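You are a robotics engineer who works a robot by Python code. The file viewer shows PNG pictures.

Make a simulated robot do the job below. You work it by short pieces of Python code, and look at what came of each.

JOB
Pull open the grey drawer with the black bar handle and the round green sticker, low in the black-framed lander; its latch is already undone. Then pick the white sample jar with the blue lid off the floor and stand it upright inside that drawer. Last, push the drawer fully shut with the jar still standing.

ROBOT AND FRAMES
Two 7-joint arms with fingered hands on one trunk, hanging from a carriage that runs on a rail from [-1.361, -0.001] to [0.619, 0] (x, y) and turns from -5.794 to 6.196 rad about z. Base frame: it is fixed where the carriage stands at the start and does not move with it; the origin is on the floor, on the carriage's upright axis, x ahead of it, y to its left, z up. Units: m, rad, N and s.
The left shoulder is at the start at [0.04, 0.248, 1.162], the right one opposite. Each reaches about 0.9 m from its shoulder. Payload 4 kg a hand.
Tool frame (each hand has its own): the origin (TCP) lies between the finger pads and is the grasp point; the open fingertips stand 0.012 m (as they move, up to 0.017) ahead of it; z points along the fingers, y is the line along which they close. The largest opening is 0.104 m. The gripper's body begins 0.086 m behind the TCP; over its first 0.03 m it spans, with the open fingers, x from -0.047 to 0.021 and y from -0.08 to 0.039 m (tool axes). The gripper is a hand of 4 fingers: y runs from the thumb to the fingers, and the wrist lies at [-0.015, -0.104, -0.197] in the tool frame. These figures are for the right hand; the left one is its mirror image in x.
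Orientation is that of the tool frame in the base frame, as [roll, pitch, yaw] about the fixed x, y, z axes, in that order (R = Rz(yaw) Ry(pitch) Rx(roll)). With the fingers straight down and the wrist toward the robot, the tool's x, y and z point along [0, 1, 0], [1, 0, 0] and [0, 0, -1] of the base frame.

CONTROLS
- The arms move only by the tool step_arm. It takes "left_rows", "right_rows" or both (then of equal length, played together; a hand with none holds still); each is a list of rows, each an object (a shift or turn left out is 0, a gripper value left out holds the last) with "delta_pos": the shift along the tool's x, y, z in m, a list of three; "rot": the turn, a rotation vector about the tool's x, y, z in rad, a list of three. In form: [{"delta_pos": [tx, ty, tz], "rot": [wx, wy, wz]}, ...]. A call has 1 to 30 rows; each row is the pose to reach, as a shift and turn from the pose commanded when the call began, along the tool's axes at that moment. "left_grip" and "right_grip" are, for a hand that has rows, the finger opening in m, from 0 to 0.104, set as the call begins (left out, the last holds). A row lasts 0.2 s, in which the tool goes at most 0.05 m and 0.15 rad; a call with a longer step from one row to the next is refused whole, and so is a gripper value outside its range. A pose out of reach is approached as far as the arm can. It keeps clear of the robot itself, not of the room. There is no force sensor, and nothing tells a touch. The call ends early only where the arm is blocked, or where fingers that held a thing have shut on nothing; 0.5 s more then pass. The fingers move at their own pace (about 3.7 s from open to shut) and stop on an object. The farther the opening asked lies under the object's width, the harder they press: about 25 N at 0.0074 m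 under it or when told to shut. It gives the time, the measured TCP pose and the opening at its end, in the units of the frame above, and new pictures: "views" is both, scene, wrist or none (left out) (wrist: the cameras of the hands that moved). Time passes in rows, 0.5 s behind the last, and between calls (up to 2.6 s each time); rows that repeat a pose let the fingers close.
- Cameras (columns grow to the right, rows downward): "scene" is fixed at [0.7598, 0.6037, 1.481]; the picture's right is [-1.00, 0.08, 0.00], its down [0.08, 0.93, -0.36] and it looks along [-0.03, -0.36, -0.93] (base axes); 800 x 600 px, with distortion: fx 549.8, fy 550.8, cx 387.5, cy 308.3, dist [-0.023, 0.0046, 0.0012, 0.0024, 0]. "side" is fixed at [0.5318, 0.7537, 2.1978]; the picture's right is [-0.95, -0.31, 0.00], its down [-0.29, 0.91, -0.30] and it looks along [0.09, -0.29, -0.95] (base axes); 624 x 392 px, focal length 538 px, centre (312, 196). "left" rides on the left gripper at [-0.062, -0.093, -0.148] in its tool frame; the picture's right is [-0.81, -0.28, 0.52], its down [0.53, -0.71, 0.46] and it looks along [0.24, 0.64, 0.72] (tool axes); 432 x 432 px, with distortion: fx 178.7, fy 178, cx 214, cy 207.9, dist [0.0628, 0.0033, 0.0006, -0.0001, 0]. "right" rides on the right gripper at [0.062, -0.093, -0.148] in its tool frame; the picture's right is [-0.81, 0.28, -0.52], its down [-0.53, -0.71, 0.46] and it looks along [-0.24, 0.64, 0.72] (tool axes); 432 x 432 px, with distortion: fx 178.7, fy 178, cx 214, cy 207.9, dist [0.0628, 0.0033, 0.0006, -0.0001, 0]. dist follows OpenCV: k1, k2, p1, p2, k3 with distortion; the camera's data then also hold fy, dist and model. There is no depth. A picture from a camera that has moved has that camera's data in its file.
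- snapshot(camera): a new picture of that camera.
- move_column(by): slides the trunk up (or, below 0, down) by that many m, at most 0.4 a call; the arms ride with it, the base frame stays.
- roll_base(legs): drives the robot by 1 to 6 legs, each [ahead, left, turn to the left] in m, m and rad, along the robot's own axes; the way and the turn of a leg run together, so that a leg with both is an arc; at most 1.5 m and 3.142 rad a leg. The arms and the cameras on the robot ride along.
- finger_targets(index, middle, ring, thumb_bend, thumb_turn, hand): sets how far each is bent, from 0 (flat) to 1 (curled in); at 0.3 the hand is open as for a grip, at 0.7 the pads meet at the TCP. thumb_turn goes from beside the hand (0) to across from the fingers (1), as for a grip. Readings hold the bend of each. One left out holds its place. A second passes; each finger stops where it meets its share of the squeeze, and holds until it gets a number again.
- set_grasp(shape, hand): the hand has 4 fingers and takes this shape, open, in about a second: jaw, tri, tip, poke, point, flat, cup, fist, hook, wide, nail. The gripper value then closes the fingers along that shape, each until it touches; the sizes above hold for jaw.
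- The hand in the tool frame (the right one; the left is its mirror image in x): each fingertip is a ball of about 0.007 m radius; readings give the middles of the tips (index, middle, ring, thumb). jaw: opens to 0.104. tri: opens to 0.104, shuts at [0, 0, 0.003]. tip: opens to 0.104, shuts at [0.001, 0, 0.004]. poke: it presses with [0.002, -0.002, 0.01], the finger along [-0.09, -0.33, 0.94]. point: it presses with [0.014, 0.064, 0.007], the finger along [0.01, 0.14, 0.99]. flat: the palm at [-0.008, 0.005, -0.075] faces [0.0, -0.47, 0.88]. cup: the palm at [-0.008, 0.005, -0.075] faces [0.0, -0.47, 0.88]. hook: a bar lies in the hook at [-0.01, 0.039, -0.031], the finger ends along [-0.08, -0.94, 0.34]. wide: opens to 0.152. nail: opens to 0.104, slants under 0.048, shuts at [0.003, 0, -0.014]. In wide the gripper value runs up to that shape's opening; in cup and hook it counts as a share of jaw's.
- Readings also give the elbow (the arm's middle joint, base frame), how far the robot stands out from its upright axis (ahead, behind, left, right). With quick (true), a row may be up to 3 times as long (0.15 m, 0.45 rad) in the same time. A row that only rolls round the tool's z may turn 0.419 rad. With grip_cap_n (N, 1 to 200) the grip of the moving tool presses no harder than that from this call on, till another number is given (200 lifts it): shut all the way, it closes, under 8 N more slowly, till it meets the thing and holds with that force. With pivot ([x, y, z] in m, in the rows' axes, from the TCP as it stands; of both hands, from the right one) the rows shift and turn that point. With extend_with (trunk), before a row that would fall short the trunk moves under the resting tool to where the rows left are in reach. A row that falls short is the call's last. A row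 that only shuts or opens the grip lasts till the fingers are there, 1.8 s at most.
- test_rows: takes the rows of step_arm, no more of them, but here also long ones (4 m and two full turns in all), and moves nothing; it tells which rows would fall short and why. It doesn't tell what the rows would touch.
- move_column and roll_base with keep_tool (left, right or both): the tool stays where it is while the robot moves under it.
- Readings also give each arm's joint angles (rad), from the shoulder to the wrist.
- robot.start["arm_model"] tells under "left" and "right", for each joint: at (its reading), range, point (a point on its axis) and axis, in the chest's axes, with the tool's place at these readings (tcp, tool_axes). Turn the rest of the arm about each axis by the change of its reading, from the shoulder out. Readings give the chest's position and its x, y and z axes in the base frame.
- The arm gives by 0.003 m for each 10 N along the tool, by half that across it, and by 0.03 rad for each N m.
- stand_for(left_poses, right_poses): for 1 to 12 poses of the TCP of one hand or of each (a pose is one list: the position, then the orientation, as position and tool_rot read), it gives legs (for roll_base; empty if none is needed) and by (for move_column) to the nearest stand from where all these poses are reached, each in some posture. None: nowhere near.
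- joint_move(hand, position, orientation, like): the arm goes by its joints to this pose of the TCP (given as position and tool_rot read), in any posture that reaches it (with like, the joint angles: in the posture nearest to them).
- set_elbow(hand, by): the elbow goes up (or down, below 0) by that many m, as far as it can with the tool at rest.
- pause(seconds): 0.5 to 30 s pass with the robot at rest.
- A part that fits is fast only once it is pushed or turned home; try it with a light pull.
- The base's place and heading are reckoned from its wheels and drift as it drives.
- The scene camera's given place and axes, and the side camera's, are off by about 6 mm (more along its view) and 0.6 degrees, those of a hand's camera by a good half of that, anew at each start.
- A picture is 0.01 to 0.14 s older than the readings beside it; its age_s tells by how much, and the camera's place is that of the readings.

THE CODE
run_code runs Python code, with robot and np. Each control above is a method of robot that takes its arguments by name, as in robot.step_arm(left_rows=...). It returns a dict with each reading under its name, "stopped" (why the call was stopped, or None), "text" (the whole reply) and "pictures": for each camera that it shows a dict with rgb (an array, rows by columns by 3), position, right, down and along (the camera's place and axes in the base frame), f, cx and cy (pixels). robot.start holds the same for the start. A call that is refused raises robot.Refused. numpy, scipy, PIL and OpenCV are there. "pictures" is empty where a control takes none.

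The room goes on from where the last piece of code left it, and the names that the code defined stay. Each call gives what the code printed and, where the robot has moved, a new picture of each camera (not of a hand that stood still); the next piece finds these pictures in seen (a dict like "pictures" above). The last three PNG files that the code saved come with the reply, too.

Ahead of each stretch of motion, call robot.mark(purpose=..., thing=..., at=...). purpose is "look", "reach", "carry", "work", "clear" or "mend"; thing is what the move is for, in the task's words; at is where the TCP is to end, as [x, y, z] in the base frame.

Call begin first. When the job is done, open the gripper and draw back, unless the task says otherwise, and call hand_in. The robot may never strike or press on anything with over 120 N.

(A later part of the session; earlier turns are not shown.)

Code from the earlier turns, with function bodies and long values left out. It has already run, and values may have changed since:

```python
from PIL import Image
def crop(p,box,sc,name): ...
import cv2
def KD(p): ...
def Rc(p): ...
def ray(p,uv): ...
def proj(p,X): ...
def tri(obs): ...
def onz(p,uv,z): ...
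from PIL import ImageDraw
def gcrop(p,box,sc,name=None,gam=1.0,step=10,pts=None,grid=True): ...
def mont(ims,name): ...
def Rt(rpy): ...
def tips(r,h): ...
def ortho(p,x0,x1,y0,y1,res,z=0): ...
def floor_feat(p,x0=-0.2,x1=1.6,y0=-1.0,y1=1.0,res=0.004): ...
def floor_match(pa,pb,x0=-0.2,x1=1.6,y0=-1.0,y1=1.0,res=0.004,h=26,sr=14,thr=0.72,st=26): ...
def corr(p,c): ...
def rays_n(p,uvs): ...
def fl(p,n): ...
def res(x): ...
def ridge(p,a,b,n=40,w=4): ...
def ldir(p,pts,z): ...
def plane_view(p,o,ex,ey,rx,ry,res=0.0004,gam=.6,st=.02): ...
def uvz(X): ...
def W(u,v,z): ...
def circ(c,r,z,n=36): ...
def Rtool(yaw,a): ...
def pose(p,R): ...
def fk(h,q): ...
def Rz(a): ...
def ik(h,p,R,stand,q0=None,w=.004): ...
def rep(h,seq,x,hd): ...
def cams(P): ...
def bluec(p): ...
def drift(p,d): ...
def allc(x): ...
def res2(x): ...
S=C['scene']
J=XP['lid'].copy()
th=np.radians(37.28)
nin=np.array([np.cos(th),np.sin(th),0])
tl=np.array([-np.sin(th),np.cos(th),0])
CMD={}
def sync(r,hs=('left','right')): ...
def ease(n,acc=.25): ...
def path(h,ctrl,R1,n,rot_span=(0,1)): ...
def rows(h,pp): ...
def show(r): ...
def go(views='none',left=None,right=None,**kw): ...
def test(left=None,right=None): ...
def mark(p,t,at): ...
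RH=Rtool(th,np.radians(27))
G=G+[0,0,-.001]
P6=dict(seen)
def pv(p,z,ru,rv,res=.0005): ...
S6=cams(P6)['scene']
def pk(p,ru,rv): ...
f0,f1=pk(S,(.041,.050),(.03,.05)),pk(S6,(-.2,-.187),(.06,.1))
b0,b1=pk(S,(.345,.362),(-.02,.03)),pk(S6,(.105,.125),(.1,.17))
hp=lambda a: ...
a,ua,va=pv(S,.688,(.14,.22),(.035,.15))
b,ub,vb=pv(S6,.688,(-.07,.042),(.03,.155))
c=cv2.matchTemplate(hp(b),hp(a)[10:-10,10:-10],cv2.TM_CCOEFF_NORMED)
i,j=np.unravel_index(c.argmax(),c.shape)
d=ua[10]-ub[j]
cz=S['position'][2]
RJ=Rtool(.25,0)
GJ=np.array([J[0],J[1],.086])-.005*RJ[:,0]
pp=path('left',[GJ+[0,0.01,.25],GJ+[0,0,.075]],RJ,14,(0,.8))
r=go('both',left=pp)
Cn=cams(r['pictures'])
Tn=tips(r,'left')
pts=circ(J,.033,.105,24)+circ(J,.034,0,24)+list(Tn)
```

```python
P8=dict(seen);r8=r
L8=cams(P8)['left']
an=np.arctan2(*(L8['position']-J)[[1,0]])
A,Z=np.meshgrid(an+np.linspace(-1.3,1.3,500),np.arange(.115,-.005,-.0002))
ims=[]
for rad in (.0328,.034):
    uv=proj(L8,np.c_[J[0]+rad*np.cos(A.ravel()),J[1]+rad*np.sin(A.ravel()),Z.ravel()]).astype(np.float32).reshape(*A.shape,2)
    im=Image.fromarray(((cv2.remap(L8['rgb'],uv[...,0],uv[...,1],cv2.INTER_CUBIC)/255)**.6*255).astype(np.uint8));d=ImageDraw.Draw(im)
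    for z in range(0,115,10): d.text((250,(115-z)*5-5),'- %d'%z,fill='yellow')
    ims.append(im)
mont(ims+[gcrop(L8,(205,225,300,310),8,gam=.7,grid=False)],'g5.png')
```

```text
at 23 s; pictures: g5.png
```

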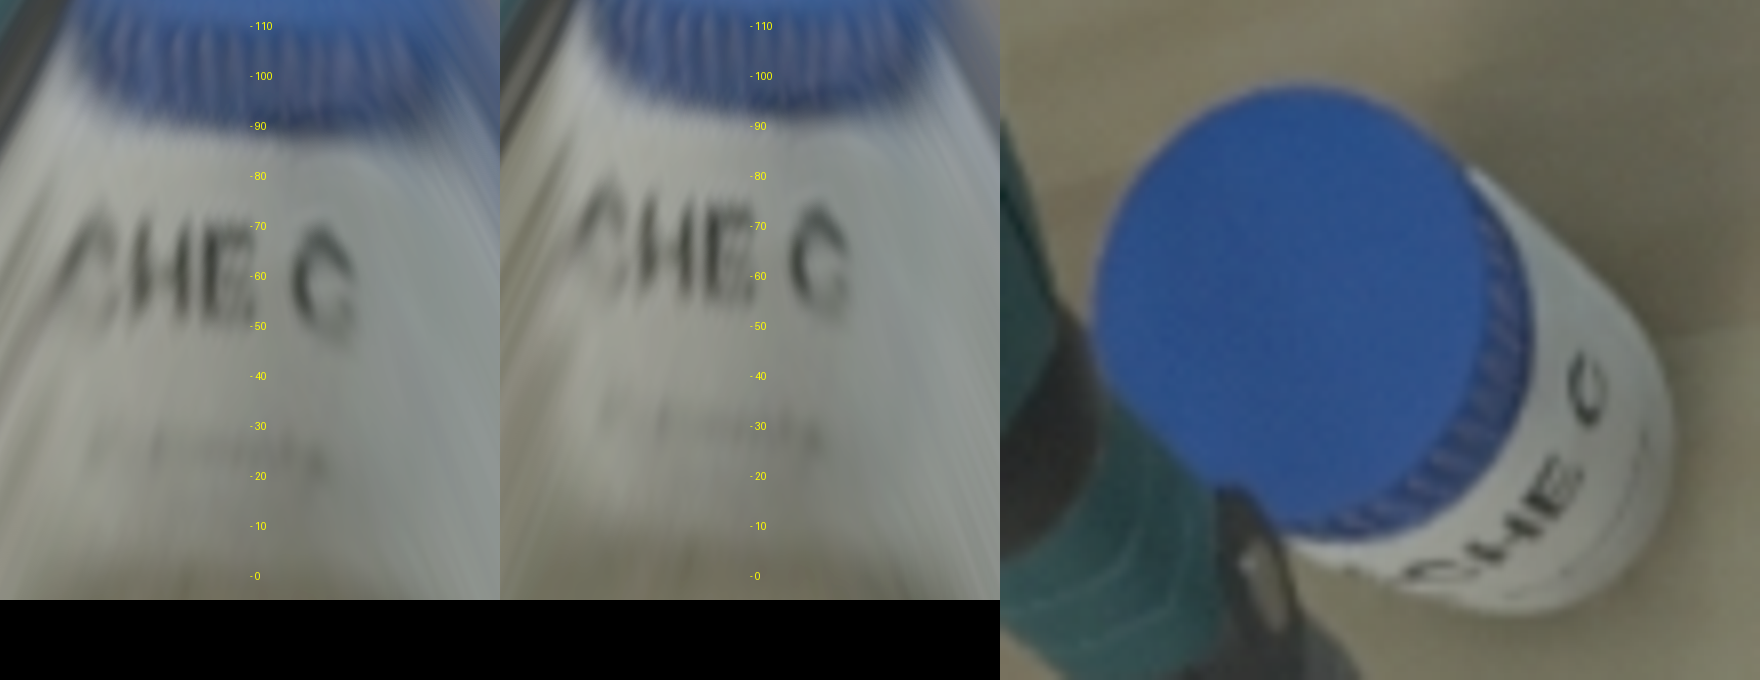

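```python
GJ[2]=.083
mark('reach','white sample jar with the blue lid',GJ)
r=go('wrist',left=path('left',[GJ],RJ,6),left_grip=.094);P9a=r['pictures'];r9a=r
if not r['stopped']:
    r=go('both',left=[CMD['left']],left_grip=0.0,grip_cap_n=18)
print(r['left_fingertips'],tips(r,'left')-[J[0],J[1],0])
Cn=cams(r['pictures']);Tn=tips(r,'left')
pts=circ(J,.032,.105,24)+circ(J,.033,0,24)
mont([gcrop(cams(P9a)['left'],(160,170,310,340),5,gam=.7,pts=pts),gcrop(Cn['left'],(160,170,310,340),5,gam=.7,pts=pts+list(Tn))],'g6.png')
```

```text
t 25.1 stopped None chest [0.3557, 0.0012, 0.8923]
left [0.5573 0.2186 0.0815] uvz [-0.3723  0.1762  0.0815] err [-0.0013 -0.0007 -0.0015] [-0.0006 -0.0018  0.0032] w 0.0952 [0.35, 0.34, 0.34, 0.34, 0.98] q [-0.253, -0.145, -0.073, 0.892, -1.33, -0.035, 1.114] elb [-0.6327  0.3222  0.5741]
right [0.7666 0.1639 0.556 ] uvz [-0.2389  0.0059  0.556 ] err [ 0.0013  0.0009 -0.0015] [-0.0028 -0.0013  0.0045] w 0.0136 [0.66, 0.66, 0.65, 0.62, 1.0] q [0.038, 0.419, -0.836, 2.246, -0.452, -1.115, 0.82] elb [-0.672  -0.2395  0.5863]
t 27.2 stopped None chest [0.3556, 0.0013, 0.8924]
left [0.5574 0.2191 0.0819] uvz [-0.3719  0.1766  0.0819] err [-0.0012 -0.0002 -0.0011] [ 0.0023 -0.001   0.0032] w 0.0642 [0.41, 0.46, 0.46, 0.51, 0.99] q [-0.255, -0.143, -0.077, 0.894, -1.326, -0.04, 1.112] elb [-0.6333  0.324   0.575 ]
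right [0.7666 0.1638 0.556 ] uvz [-0.239   0.0058  0.556 ] err [ 0.0013  0.0008 -0.0015] [-0.0028 -0.0013  0.0045] w 0.0136 [0.66, 0.66, 0.65, 0.62, 1.0] q [0.038, 0.421, -0.836, 2.248, -0.452, -1.115, 0.82] elb [-0.672  -0.2395  0.5863]
[[-0.0063, 0.0417, 0.0073], [0.0114, 0.0381, 0.004], [0.0265, 0.0386, 0.0], [-0.0005, -0.0321, 0.0032]] [[ 0.042  -0.0007  0.0747]
 [ 0.034   0.0155  0.078 ]
 [ 0.0307  0.0303  0.082 ]
 [-0.0309 -0.0136  0.0786]]
at 27 s; pictures: scene, left, side, g6.png
```

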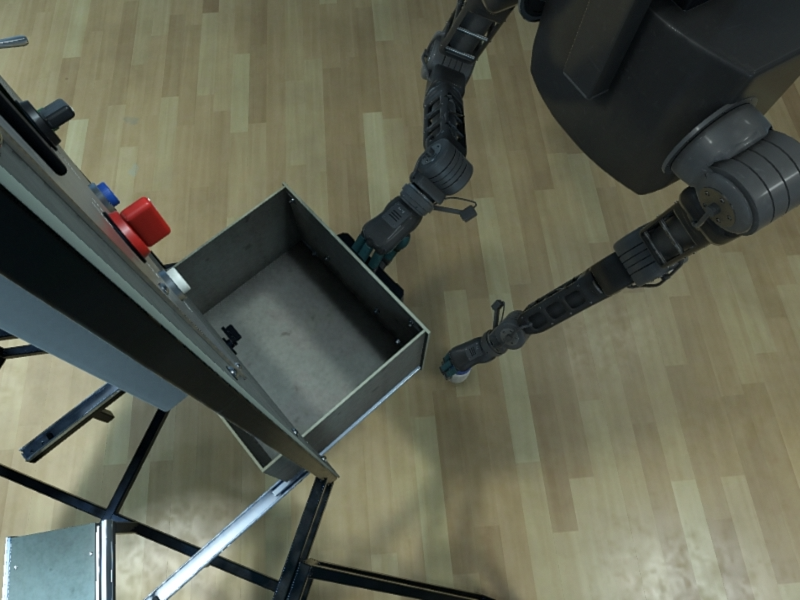

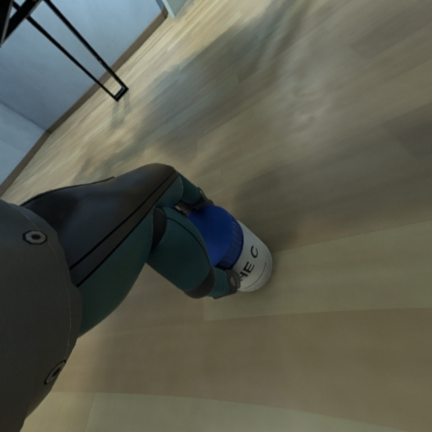

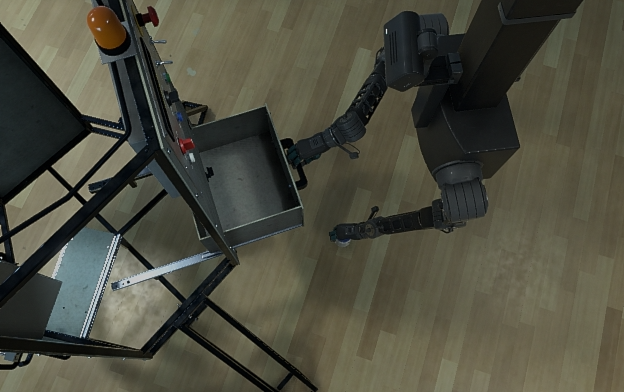

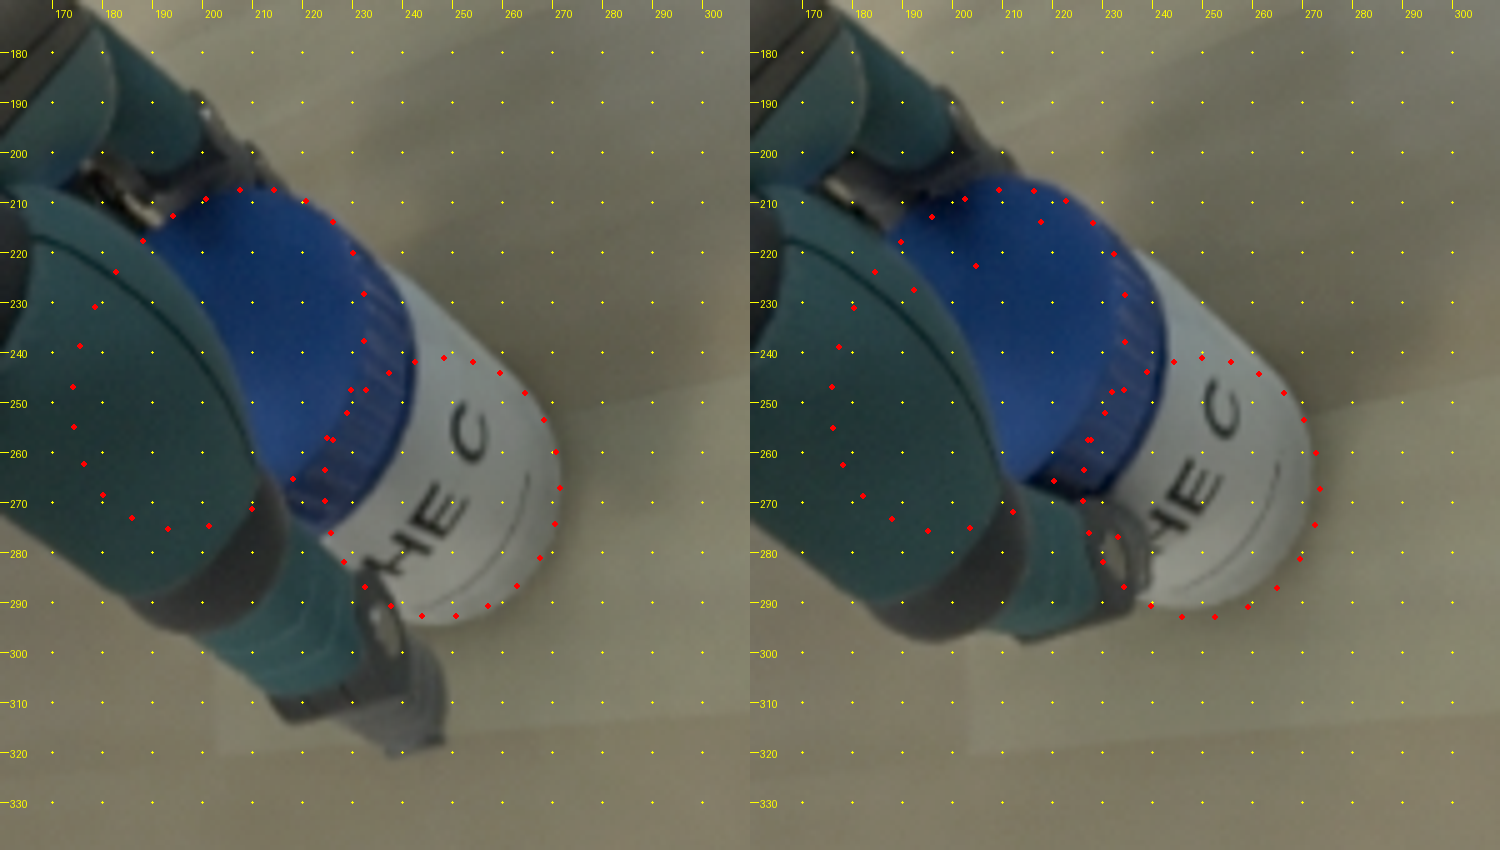

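```python
P9=dict(seen);r9=r
PL=W(-.062,.055,.503+.083)
mark('carry','white sample jar with the blue lid',PL)
r=go('wrist',left=path('left',[GJ+[0,0.005,.15]],RJ,8))
print(r['left_fingertips'])
mont([gcrop(P9['left'],(160,170,310,340),5,gam=.7),gcrop(r['pictures']['left'],(160,170,310,340),5,gam=.7)],'g7.png')
```

```text
t 29.9 stopped None chest [0.3555, 0.0013, 0.893]
left [0.5581 0.224  0.2331] uvz [-0.3684  0.18    0.2331] err [-0.0005 -0.0003  0.0001] [-0.0011  0.0003  0.0052] w 0.0626 [0.42, 0.46, 0.47, 0.52, 1.0] q [-0.377, 0.407, -0.677, 1.7, -0.483, -0.66, 0.913] elb [-0.6406  0.4858  0.6007]
right [0.7664 0.1636 0.5559] uvz [-0.2393  0.0058  0.5559] err [ 0.0011  0.0006 -0.0016] [-0.0028 -0.0013  0.0045] w 0.0137 [0.66, 0.66, 0.65, 0.62, 1.0] q [0.037, 0.421, -0.836, 2.246, -0.454, -1.114, 0.82] elb [-0.6701 -0.2404  0.5887]
[[-0.0065, 0.0411, 0.0062], [0.0114, 0.0381, 0.004], [0.0268, 0.0384, 0.0003], [-0.0001, -0.0326, 0.0024]]
at 30 s; pictures: scene, left, side, g7.png
```

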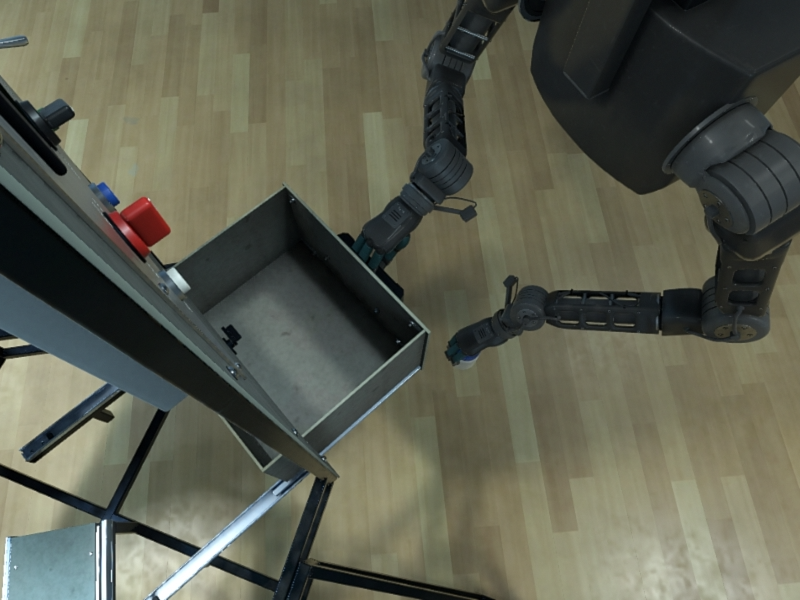

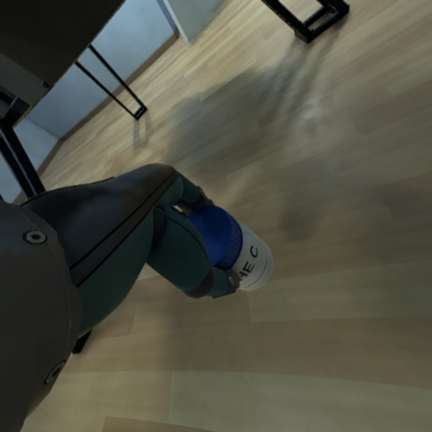

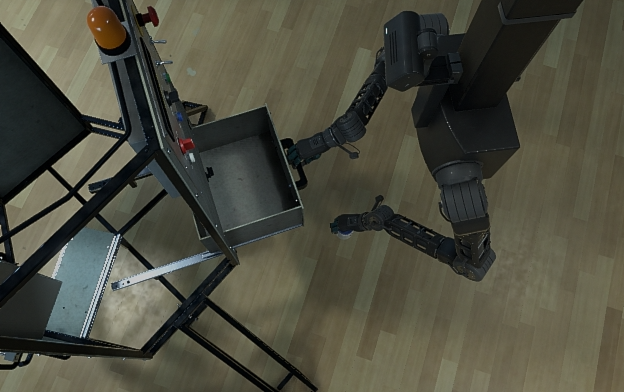

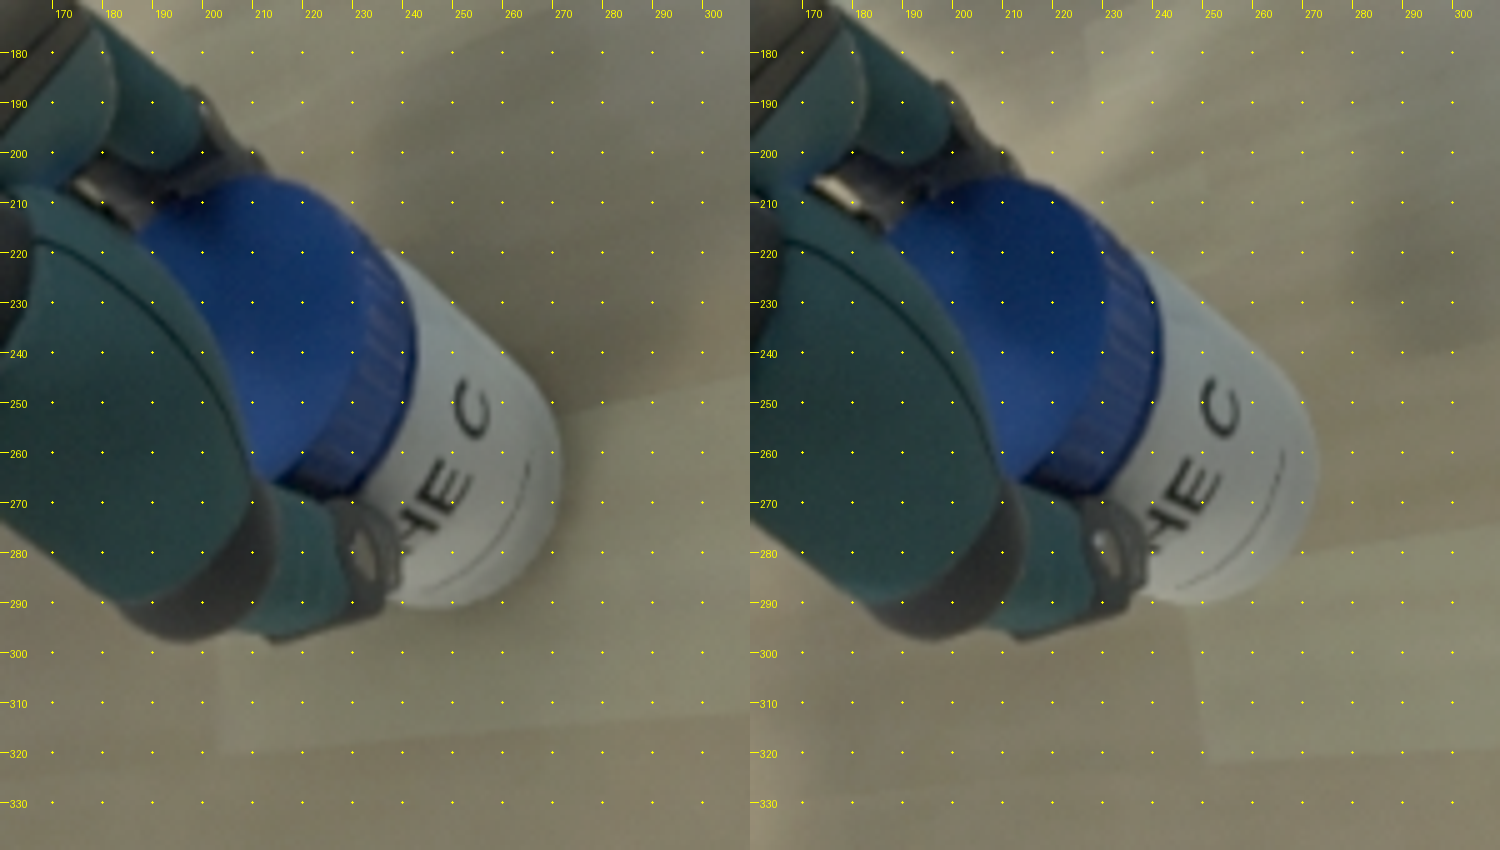

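```python
P10=dict(seen);r10=r
r=robot.move_column(by=0.30,keep_tool='right');show(r);print(r['text'][:100])
CMD['left']=(np.array(r['left_position']),RJ)
pp=path('left',[W(-.335,.175,.70),W(-.285,.155,.825),W(-.066,.058,.825),W(-.064,.056,.74),PL+[0,0,.045]],RJ,26)
print(np.array([uvz(p) for p,_ in pp]))
t=test(left=pp+[(PL,RJ)])
```

```text
t 34.8 stopped None chest [0.3552, -0.0004, 1.1911]
left [0.5574 0.2242 0.531 ] uvz [-0.3689  0.1806  0.531 ] err [-0.0012 -0.0001  0.298 ] [-0.0011  0.0003  0.0052] w 0.0622 [0.42, 0.46, 0.47, 0.52, 1.0] q [-0.377, 0.408, -0.677, 1.698, -0.483, -0.66, 0.913] elb [-0.6385  0.4866  0.8981]
right [0.7657 0.1631 0.5574] uvz [-0.2401  0.0058  0.5574] err [ 0.0004  0.0001 -0.0001] [-0.0028 -0.0013  0.0045] w 0.0131 [0.66, 0.66, 0.65, 0.62, 1.0] q [-0.028, 0.208, -0.841, 1.278, -1.319, -0.52, 1.714] elb [-0.6748 -0.1722  0.8682]
t: 34.8
left_position: [0.5574, 0.2242, 0.531]
left_tool_rot: [-3.141, 0.001, 1.826]
left_gripper_wi
[[-0.3676  0.1804  0.5375]
 [-0.3652  0.18    0.5489]
 [-0.3618  0.1794  0.5654]
 [-0.3573  0.1785  0.5869]
 [-0.3515  0.1773  0.6134]
 [-0.3443  0.1757  0.6445]
 [-0.3363  0.1737  0.6768]
 [-0.3277  0.1712  0.7089]
 [-0.3179  0.168   0.7406]
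 [-0.3059  0.1633  0.7713]
 [-0.2855  0.1547  0.7959]
 [-0.2587  0.1431  0.8116]
 [-0.2293  0.1302  0.8203]
 [-0.199   0.1169  0.8242]
 [-0.1685  0.1034  0.825 ]
 [-0.1381  0.0899  0.8235]
 [-0.108   0.0765  0.8189]
 [-0.0796  0.0638  0.8074]
 [-0.0649  0.0569  0.7802]
 [-0.0642  0.0563  0.7469]
 [-0.0636  0.0559  0.7149]
 [-0.0631  0.0556  0.6879]
 [-0.0626  0.0553  0.666 ]
 [-0.0623  0.0552  0.6492]
 [-0.0621  0.0551  0.6375]
 [-0.062   0.055   0.631 ]]
every row is in reach
left fingertips at the last pose, as now bent (base frame): [[0.918, 0.316, 0.581], [0.912, 0.331, 0.583], [0.907, 0.346, 0.587], [0.846, 0.303, 0.584]]
at 35 s; pictures: scene, left, side
```

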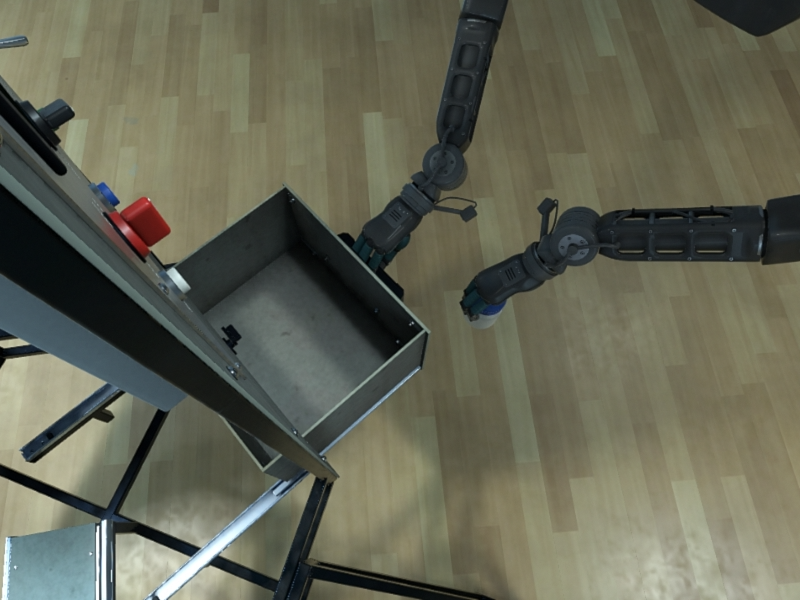

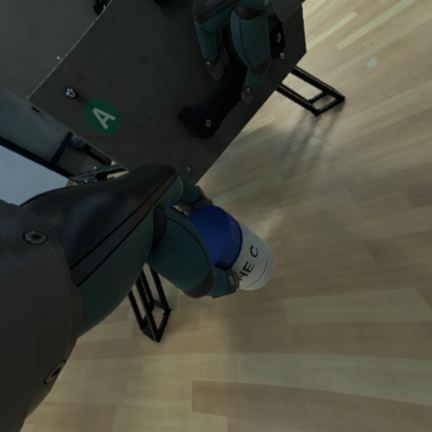

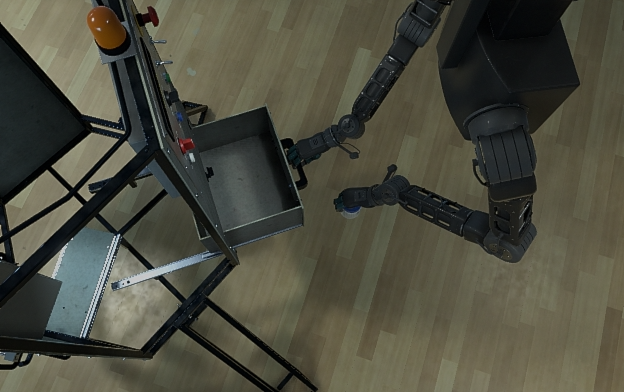

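```python
r=go('both',left=pp)
Cn=cams(r['pictures'])
print(r['left_fingertips'])
print(pk(Cn['scene'],(-.204,-.188),(-.14,-.1)))
pts=[W(u,-.162,z) for u in np.arange(-.19,.11,.02) for z in (.503,.688)]+[W(-.1935,v,.503) for v in np.arange(-.16,.18,.02)]+[W(.112,v,.503) for v in np.arange(-.16,.18,.02)]
gcrop(Cn['left'],(0,0,432,432),3,'g8.png',gam=.5,pts=pts,step=40)
```

```text
t 40.5 stopped None chest [0.3549, -0.0003, 1.1913]
left [0.8772 0.3106 0.6326] uvz [-0.0621  0.0557  0.6326] err [-0.0004  0.0005  0.0016] [-0.0011  0.0003  0.0032] w 0.0613 [0.43, 0.46, 0.47, 0.52, 1.0] q [0.482, 0.127, -0.74, 1.1, 0.096, -0.824, 0.538] elb [-0.4016  0.3454  0.9141]
right [0.7657 0.1635 0.5549] uvz [-0.2399  0.0061  0.5549] err [ 0.0004  0.0005 -0.0026] [-0.0032  0.0009  0.0025] w 0.0132 [0.66, 0.66, 0.65, 0.62, 1.0] q [-0.026, 0.206, -0.841, 1.274, -1.319, -0.522, 1.712] elb [-0.6764 -0.1708  0.8696]
[[-0.0058, 0.041, 0.0058], [0.0109, 0.0393, 0.0049], [0.0268, 0.0384, 0.0003], [-0.0001, -0.0326, 0.0024]]
-0.20168452601580836
at 40 s; pictures: scene, left, side, g8.png
```

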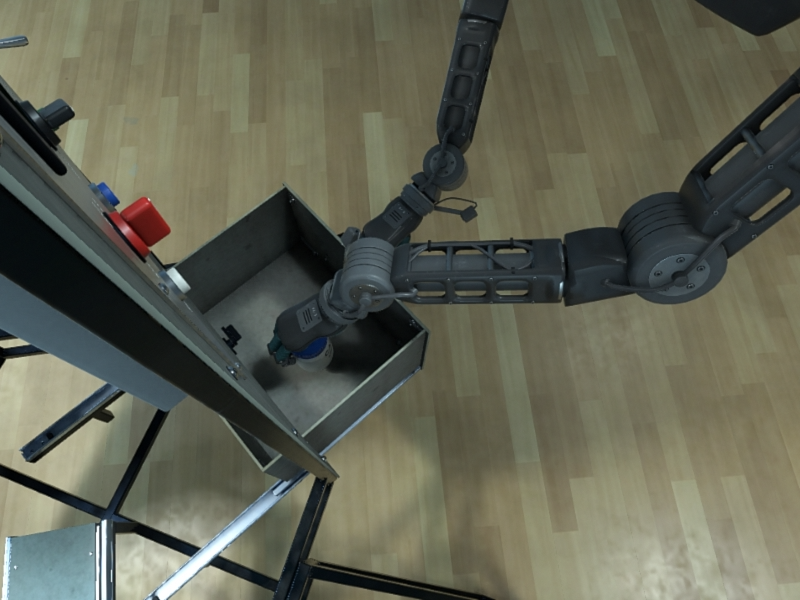

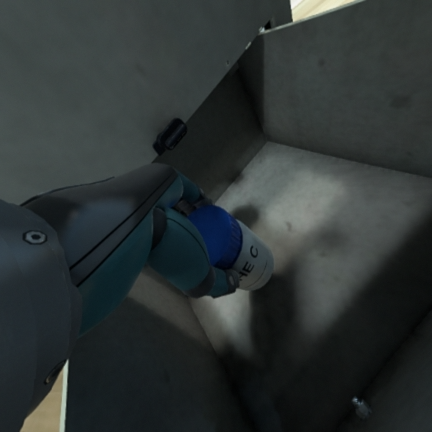

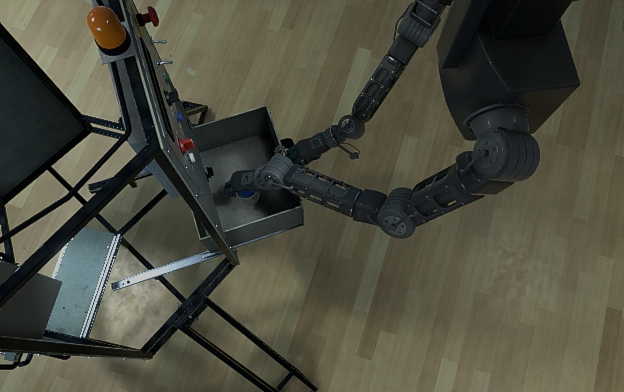

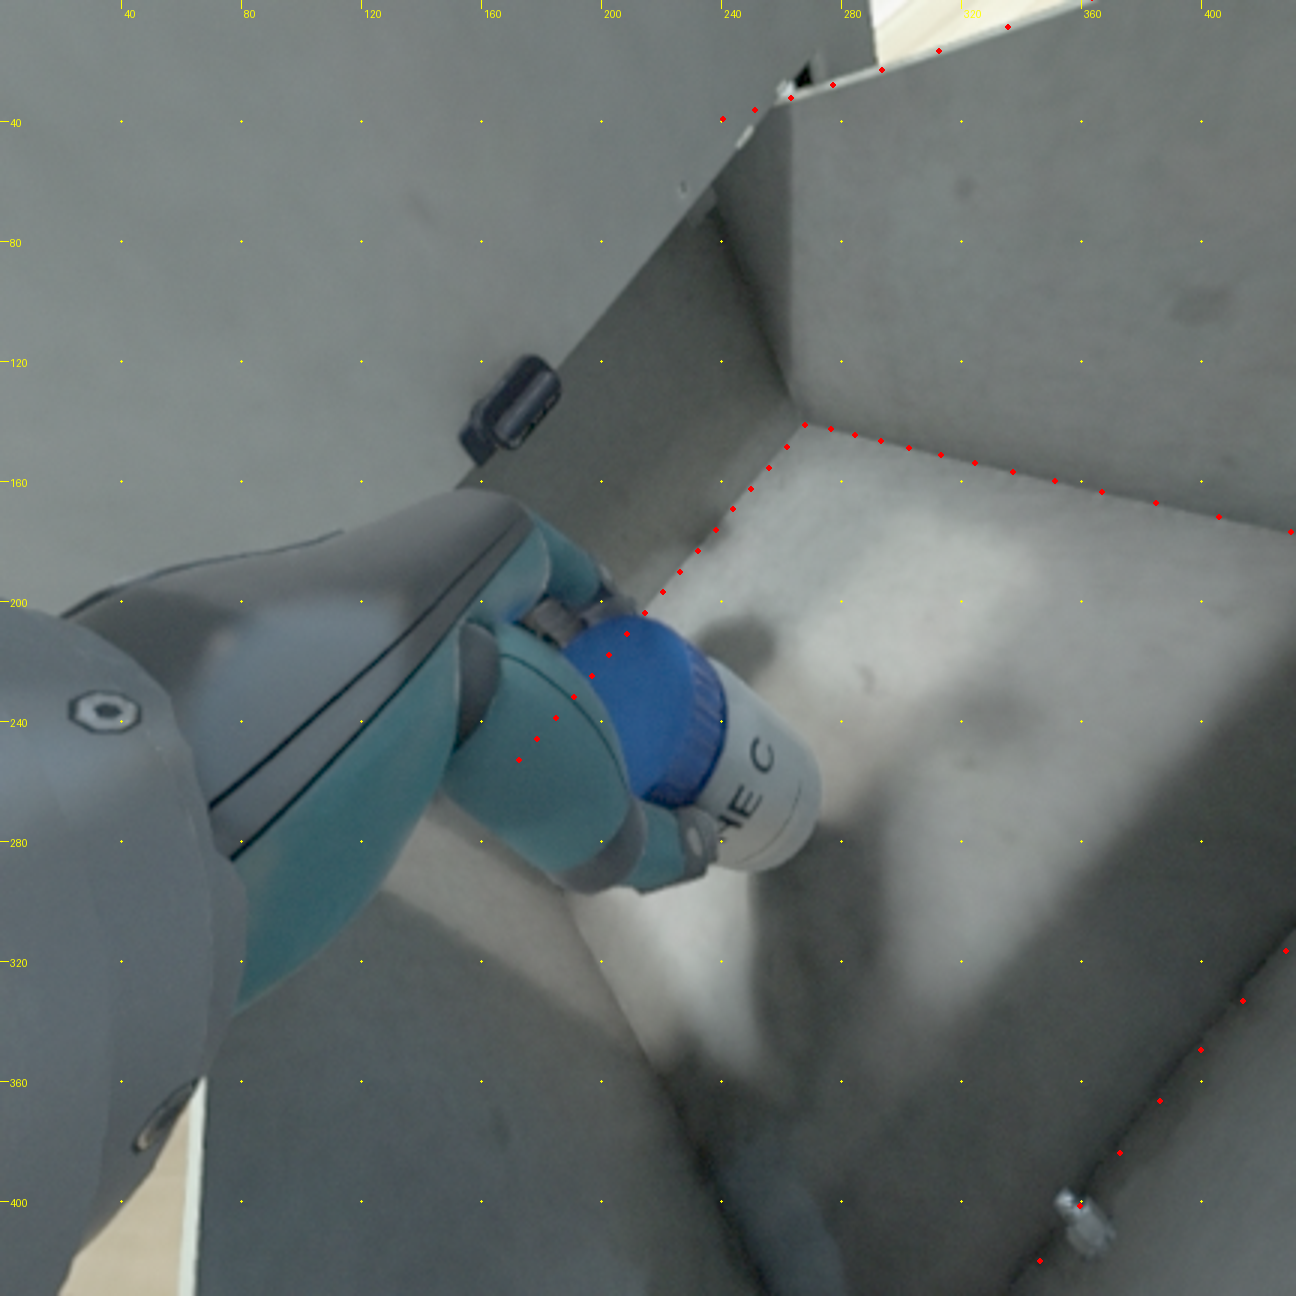

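```python
P11=dict(seen);r11=r
st=tri([(Cn['left'],(288.5,225.5)),(S6,tuple(proj(S6,W(-.032,.047,.688))[0]))]);print(uvz(st[0]),st[1])
PL[2]=.5835
r=go('both',left=path('left',[PL],RJ,7))
Cn=cams(r['pictures']);print(r['left_fingertips'])
mont([gcrop(P9['left'],(180,190,300,310),5,gam=.7),gcrop(P11['left'],(180,190,300,310),5,gam=.6),gcrop(Cn['left'],(180,190,300,310),5,gam=.6)],'g9.png')
```

```text
[-0.045  -0.0249  0.5047] [array([-0. ,  0.2]), array([-0.1, -0.1])]
t 42.3 stopped None chest [0.3549, -0.0003, 1.1913]
left [0.878  0.3101 0.5842] uvz [-0.0617  0.0548  0.5842] err [ 0.0004 -0.      0.0007] [-0.0011  0.0003  0.0032] w 0.0613 [0.43, 0.46, 0.47, 0.52, 1.0] q [0.508, 0.056, -0.745, 0.869, 0.061, -0.66, 0.548] elb [-0.4003  0.3211  0.9193]
right [0.7657 0.1635 0.5549] uvz [-0.2399  0.0061  0.5549] err [ 0.0004  0.0005 -0.0026] [-0.0066  0.0021  0.0035] w 0.0132 [0.66, 0.66, 0.65, 0.62, 1.0] q [-0.026, 0.206, -0.841, 1.274, -1.319, -0.522, 1.712] elb [-0.6764 -0.1708  0.8696]
[[-0.0046, 0.0415, 0.0065], [0.0109, 0.0393, 0.0049], [0.0268, 0.0384, 0.0003], [-0.0001, -0.0326, 0.0024]]
at 42 s; pictures: scene, left, side, g9.png
```

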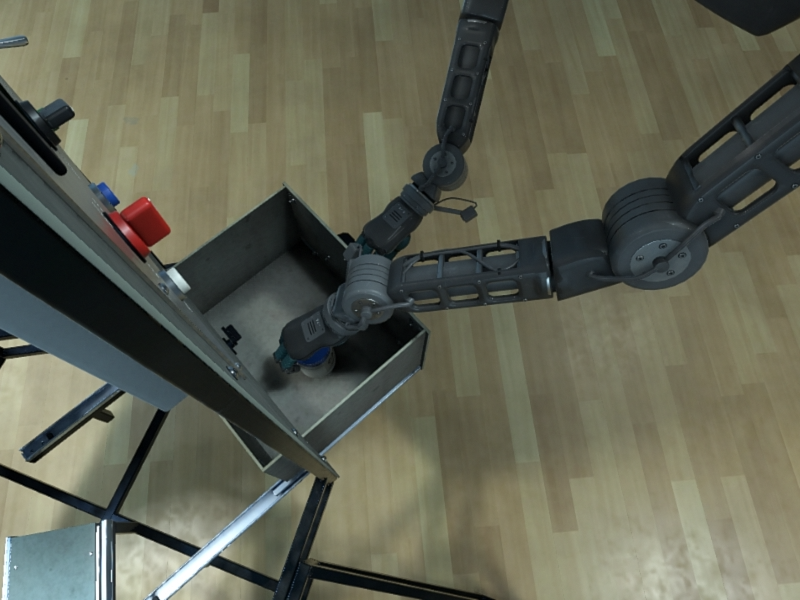

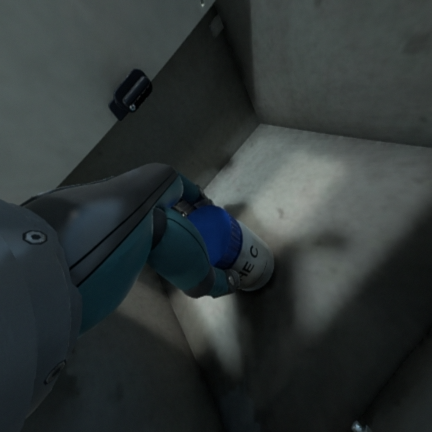

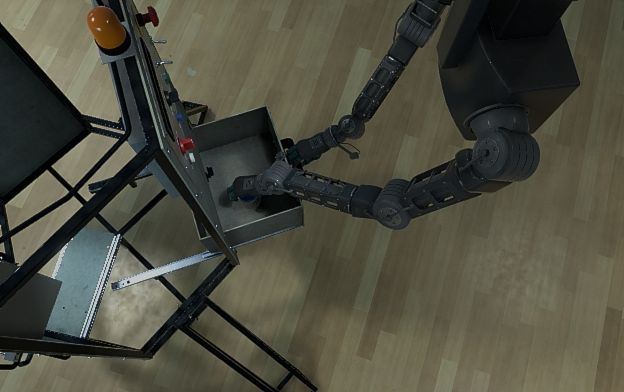

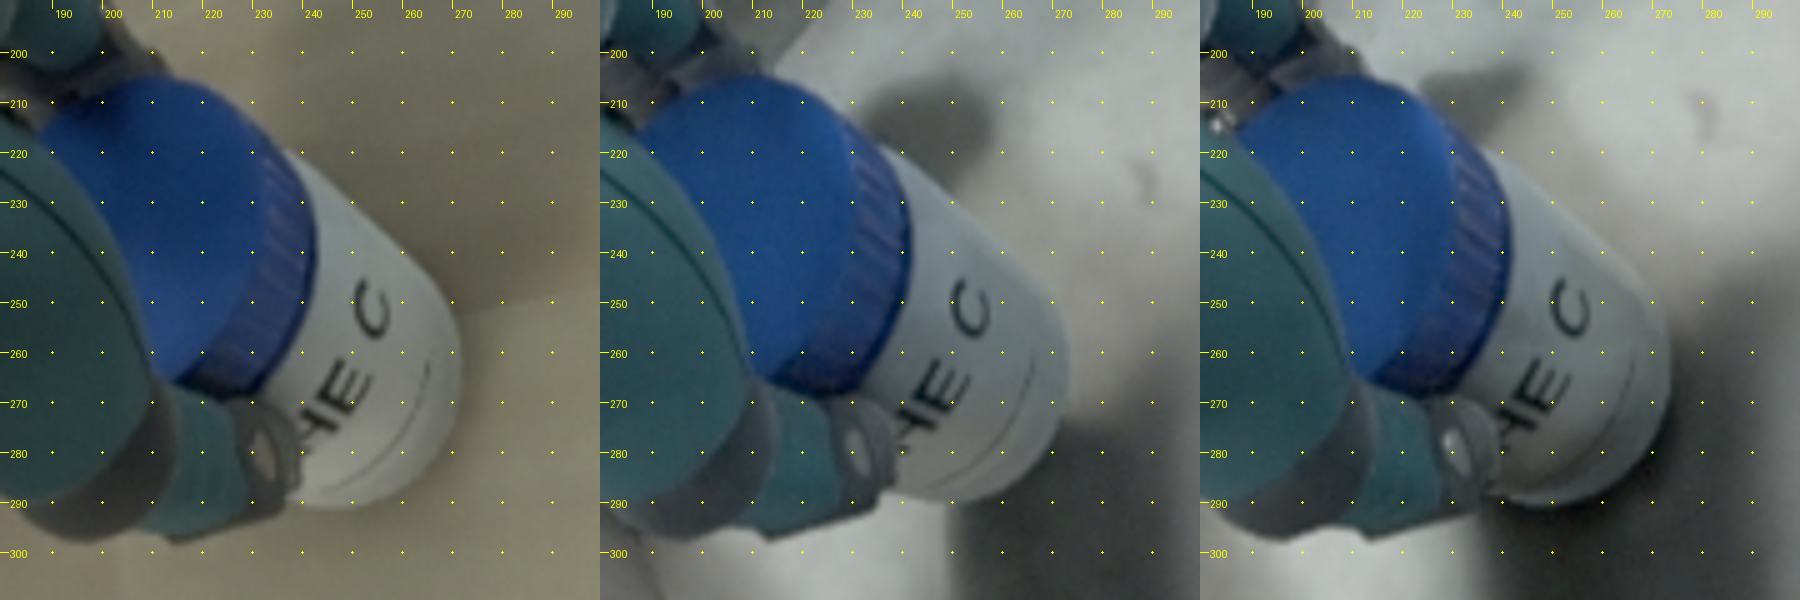

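```python
P12=dict(seen);r12=r
PL[2]=.5805
r=go('wrist',left=path('left',[PL],RJ,2))
Cn=cams(r['pictures']);print(r['left_fingertips'])
mont([gcrop(P9['left'],(180,190,300,310),5,gam=.7),gcrop(P12['left'],(180,190,300,310),5,gam=.6),gcrop(Cn['left'],(180,190,300,310),5,gam=.6)],'g10.png')
```

```text
t 42.8 stopped None chest [0.3549, -0.0004, 1.1913]
left [0.8787 0.311  0.5836] uvz [-0.0606  0.0551  0.5836] err [0.0011 0.0009 0.0031] [-0.0006 -0.0018  0.0032] w 0.0613 [0.43, 0.46, 0.47, 0.52, 1.0] q [0.511, 0.052, -0.745, 0.859, 0.059, -0.653, 0.548] elb [-0.4037  0.3181  0.9211]
right [0.7656 0.1634 0.5548] uvz [-0.24    0.0061  0.5548] err [ 0.0003  0.0004 -0.0027] [-0.0026  0.0001  0.0015] w 0.0134 [0.66, 0.66, 0.64, 0.62, 1.0] q [-0.026, 0.206, -0.841, 1.274, -1.321, -0.522, 1.714] elb [-0.6764 -0.1708  0.8696]
[[-0.0046, 0.0415, 0.0065], [0.0109, 0.0393, 0.0049], [0.0268, 0.0384, 0.0003], [-0.0001, -0.0326, 0.0024]]
at 43 s; pictures: scene, side, g10.png
```

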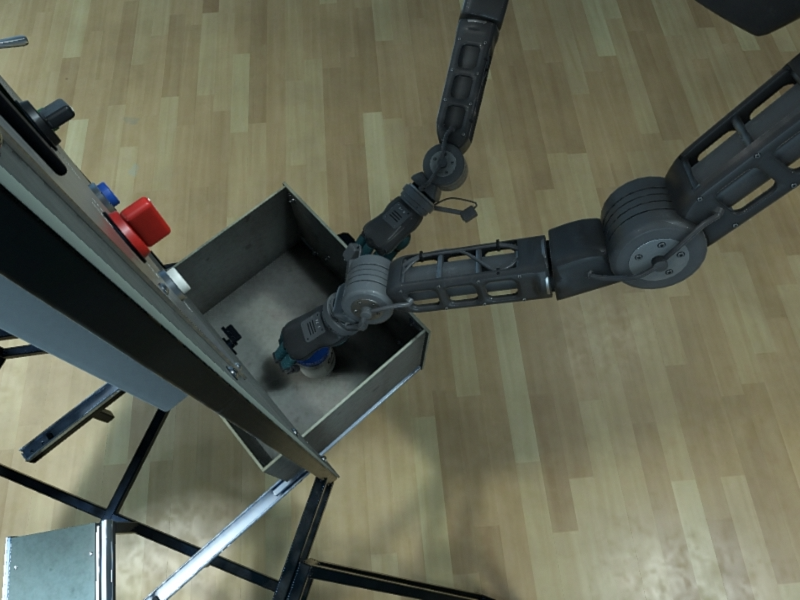

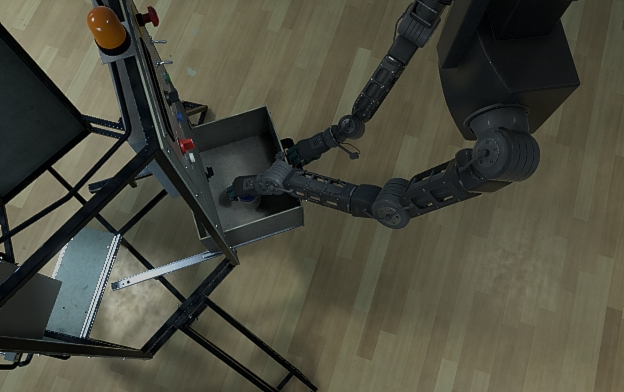

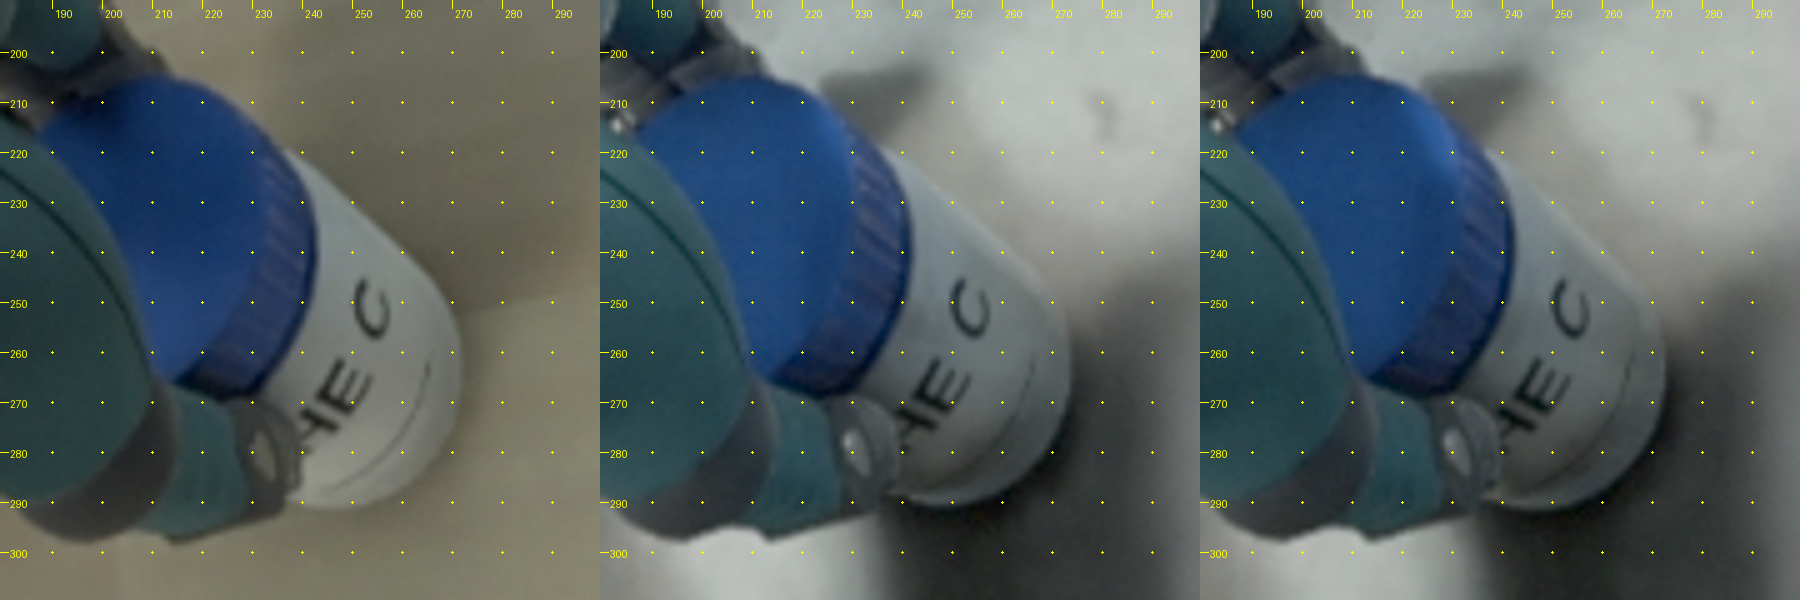

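```python
OUT=W(-.23,.31,.79)
mark('clear','white sample jar with the blue lid',OUT)
r=go('wrist',left=[(PL+[0,0,.002],RJ)],left_grip=.098)
a=gcrop(r['pictures']['left'],(160,170,310,340),4,gam=.6)
assert r['left_gripper_width']>.09
pp=path('left',[W(-.062,.055,.68),W(-.075,.075,.785),OUT],RJ,16)
print(np.array([uvz(p) for p,_ in pp]))
t=test(left=pp)
if t['text'].startswith('every row'):
    r=go('both',left=pp)
    Cn=cams(r['pictures']);Cs=cams(robot.snapshot(camera='side')['pictures'])
    JP=PL+.005*RJ[:,0]+.004*RJ[:,1];pts=circ(JP,.032,.503+.105,18)+circ(JP,.033,.503,18)
    mont([a,gcrop(Cn['scene'],(270,310,360,400),7,gam=.6,pts=pts),gcrop(Cs['side'],(220,170,275,225),11,gam=.6,pts=pts)],'g11.png')
```

```text
t 43.5 stopped None chest [0.3549, -0.0004, 1.1912]
left [0.8767 0.3101 0.5847] uvz [-0.0628  0.0556  0.5847] err [-0.0009 -0.      0.0022] [-0.0011  0.0003  0.0052] w 0.0699 [0.39, 0.43, 0.44, 0.48, 1.0] q [0.51, 0.054, -0.745, 0.864, 0.061, -0.656, 0.548] elb [-0.4023  0.3203  0.9203]
right [0.7656 0.1634 0.5548] uvz [-0.24    0.0061  0.5548] err [ 0.0003  0.0004 -0.0027] [-0.0026  0.0001  0.0015] w 0.0134 [0.66, 0.66, 0.64, 0.62, 1.0] q [-0.026, 0.206, -0.841, 1.274, -1.319, -0.522, 1.714] elb [-0.6764 -0.1708  0.8696]
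Traceback (most recent call last):
  File "code29", line 5, in <module>
    assert r['left_gripper_width']>.09
           ^^^^^^^^^^^^^^^^^^^^^^^^^^^
AssertionError
at 44 s; pictures: scene, left, side
```

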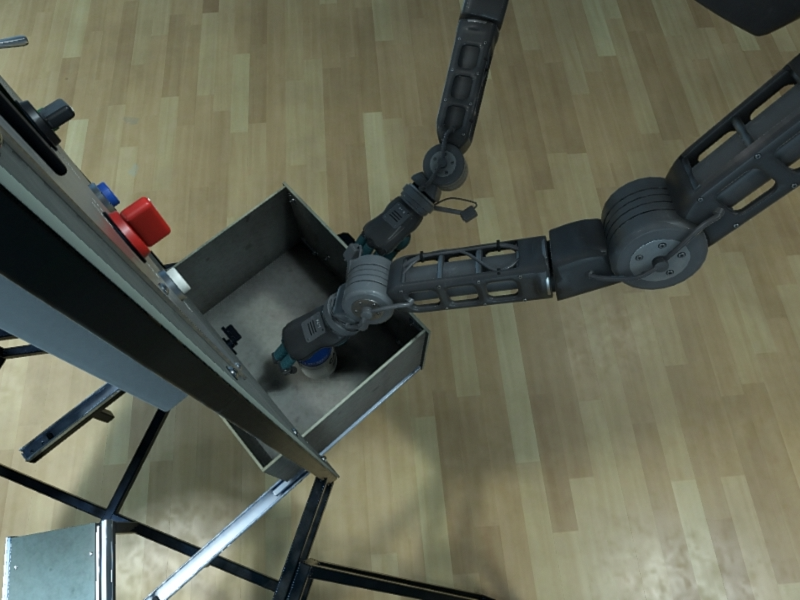

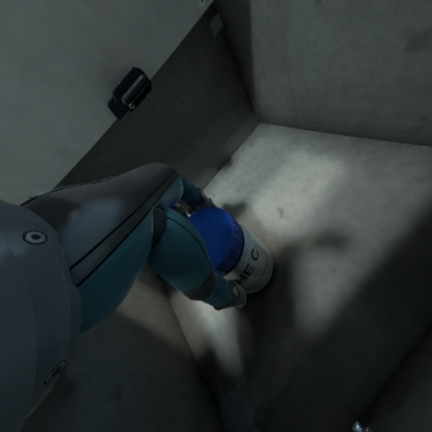

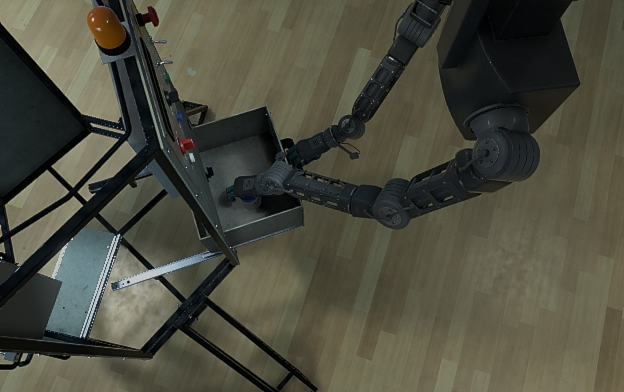

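```python
pp=[(CMD['left'][0]+[0,0,.001],RJ)]+path('left',[W(-.062,.055,.68),W(-.064,.058,.72),W(-.09,.10,.79),OUT],RJ,16)
print(np.array([uvz(p) for p,_ in pp]))
t=test(left=pp)
if t['text'].startswith('every row'):
    r=go('both',left=pp,left_grip=.098)
    Cn=cams(r['pictures']);Cs=cams(robot.snapshot(camera='side')['pictures'])
    JP=PL+.005*RJ[:,0]+.004*RJ[:,1];pts=circ(JP,.032,.503+.105,18)+circ(JP,.033,.503,18)
    mont([gcrop(Cn['scene'],(270,310,360,400),7,gam=.6,pts=pts),gcrop(Cs['side'],(220,170,275,225),11,gam=.6,pts=pts)],'g11.png')
for z in (1.10,1.07,1.04): print(z,ik('right',G+.008*nin,RH,(.355,.441,z),r['right_joint angles'])[:2])
```

```text
[[-0.062   0.055   0.5835]
 [-0.062   0.055   0.5913]
 [-0.062   0.055   0.6091]
 [-0.0621  0.0551  0.6358]
 [-0.0623  0.0555  0.6704]
 [-0.0635  0.0574  0.7062]
 [-0.0713  0.0698  0.7387]
 [-0.0839  0.0897  0.7648]
 [-0.1026  0.1182  0.7756]
 [-0.1221  0.1477  0.7813]
 [-0.1418  0.1774  0.7849]
 [-0.1616  0.2072  0.7873]
 [-0.1814  0.237   0.7887]
 [-0.2006  0.2658  0.7896]
 [-0.2153  0.288   0.7899]
 [-0.2252  0.3027  0.79  ]
 [-0.23    0.31    0.79  ]]
every row is in reach
left fingertips at the last pose, as now bent (base frame): [[0.642, 0.419, 0.786], [0.639, 0.436, 0.787], [0.635, 0.451, 0.791], [0.535, 0.398, 0.788]]
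t 47.5 stopped None chest [0.3552, 0.0012, 1.1922]
left [0.5881 0.4115 0.7911] uvz [-0.231   0.311   0.7911] err [-0.0014  0.0002  0.0011] [-0.0011  0.0003  0.0052] w 0.0963 [0.32, 0.32, 0.33, 0.33, 0.97] q [-0.354, 1.019, -0.194, 2.332, 0.431, -1.007, 0.648] elb [-0.549   0.6322  1.0178]
right [0.7655 0.1636 0.5548] uvz [-0.24    0.0063  0.5548] err [ 0.0002  0.0006 -0.0027] [-0.0044  0.0025  0.0015] w 0.0134 [0.66, 0.66, 0.64, 0.62, 1.0] q [-0.028, 0.206, -0.84, 1.278, -1.316, -0.522, 1.709] elb [-0.6764 -0.1708  0.8696]
1.1 (array([ 0.5993, -0.1173, -0.7672,  0.6261, -0.9733, -0.3339,  1.4809]), np.float64(0.0001650748832302645))
1.07 (array([ 0.5904, -0.0264, -0.8635,  0.8266, -0.67  , -0.4377,  1.2713]), np.float64(0.00020386468760263032))
1.04 (array([ 0.5982,  0.0368, -0.9089,  0.9732, -0.508 , -0.5268,  1.1612]), np.float64(0.00021291073479469416))
at 48 s; pictures: scene, left, side, g11.png
```

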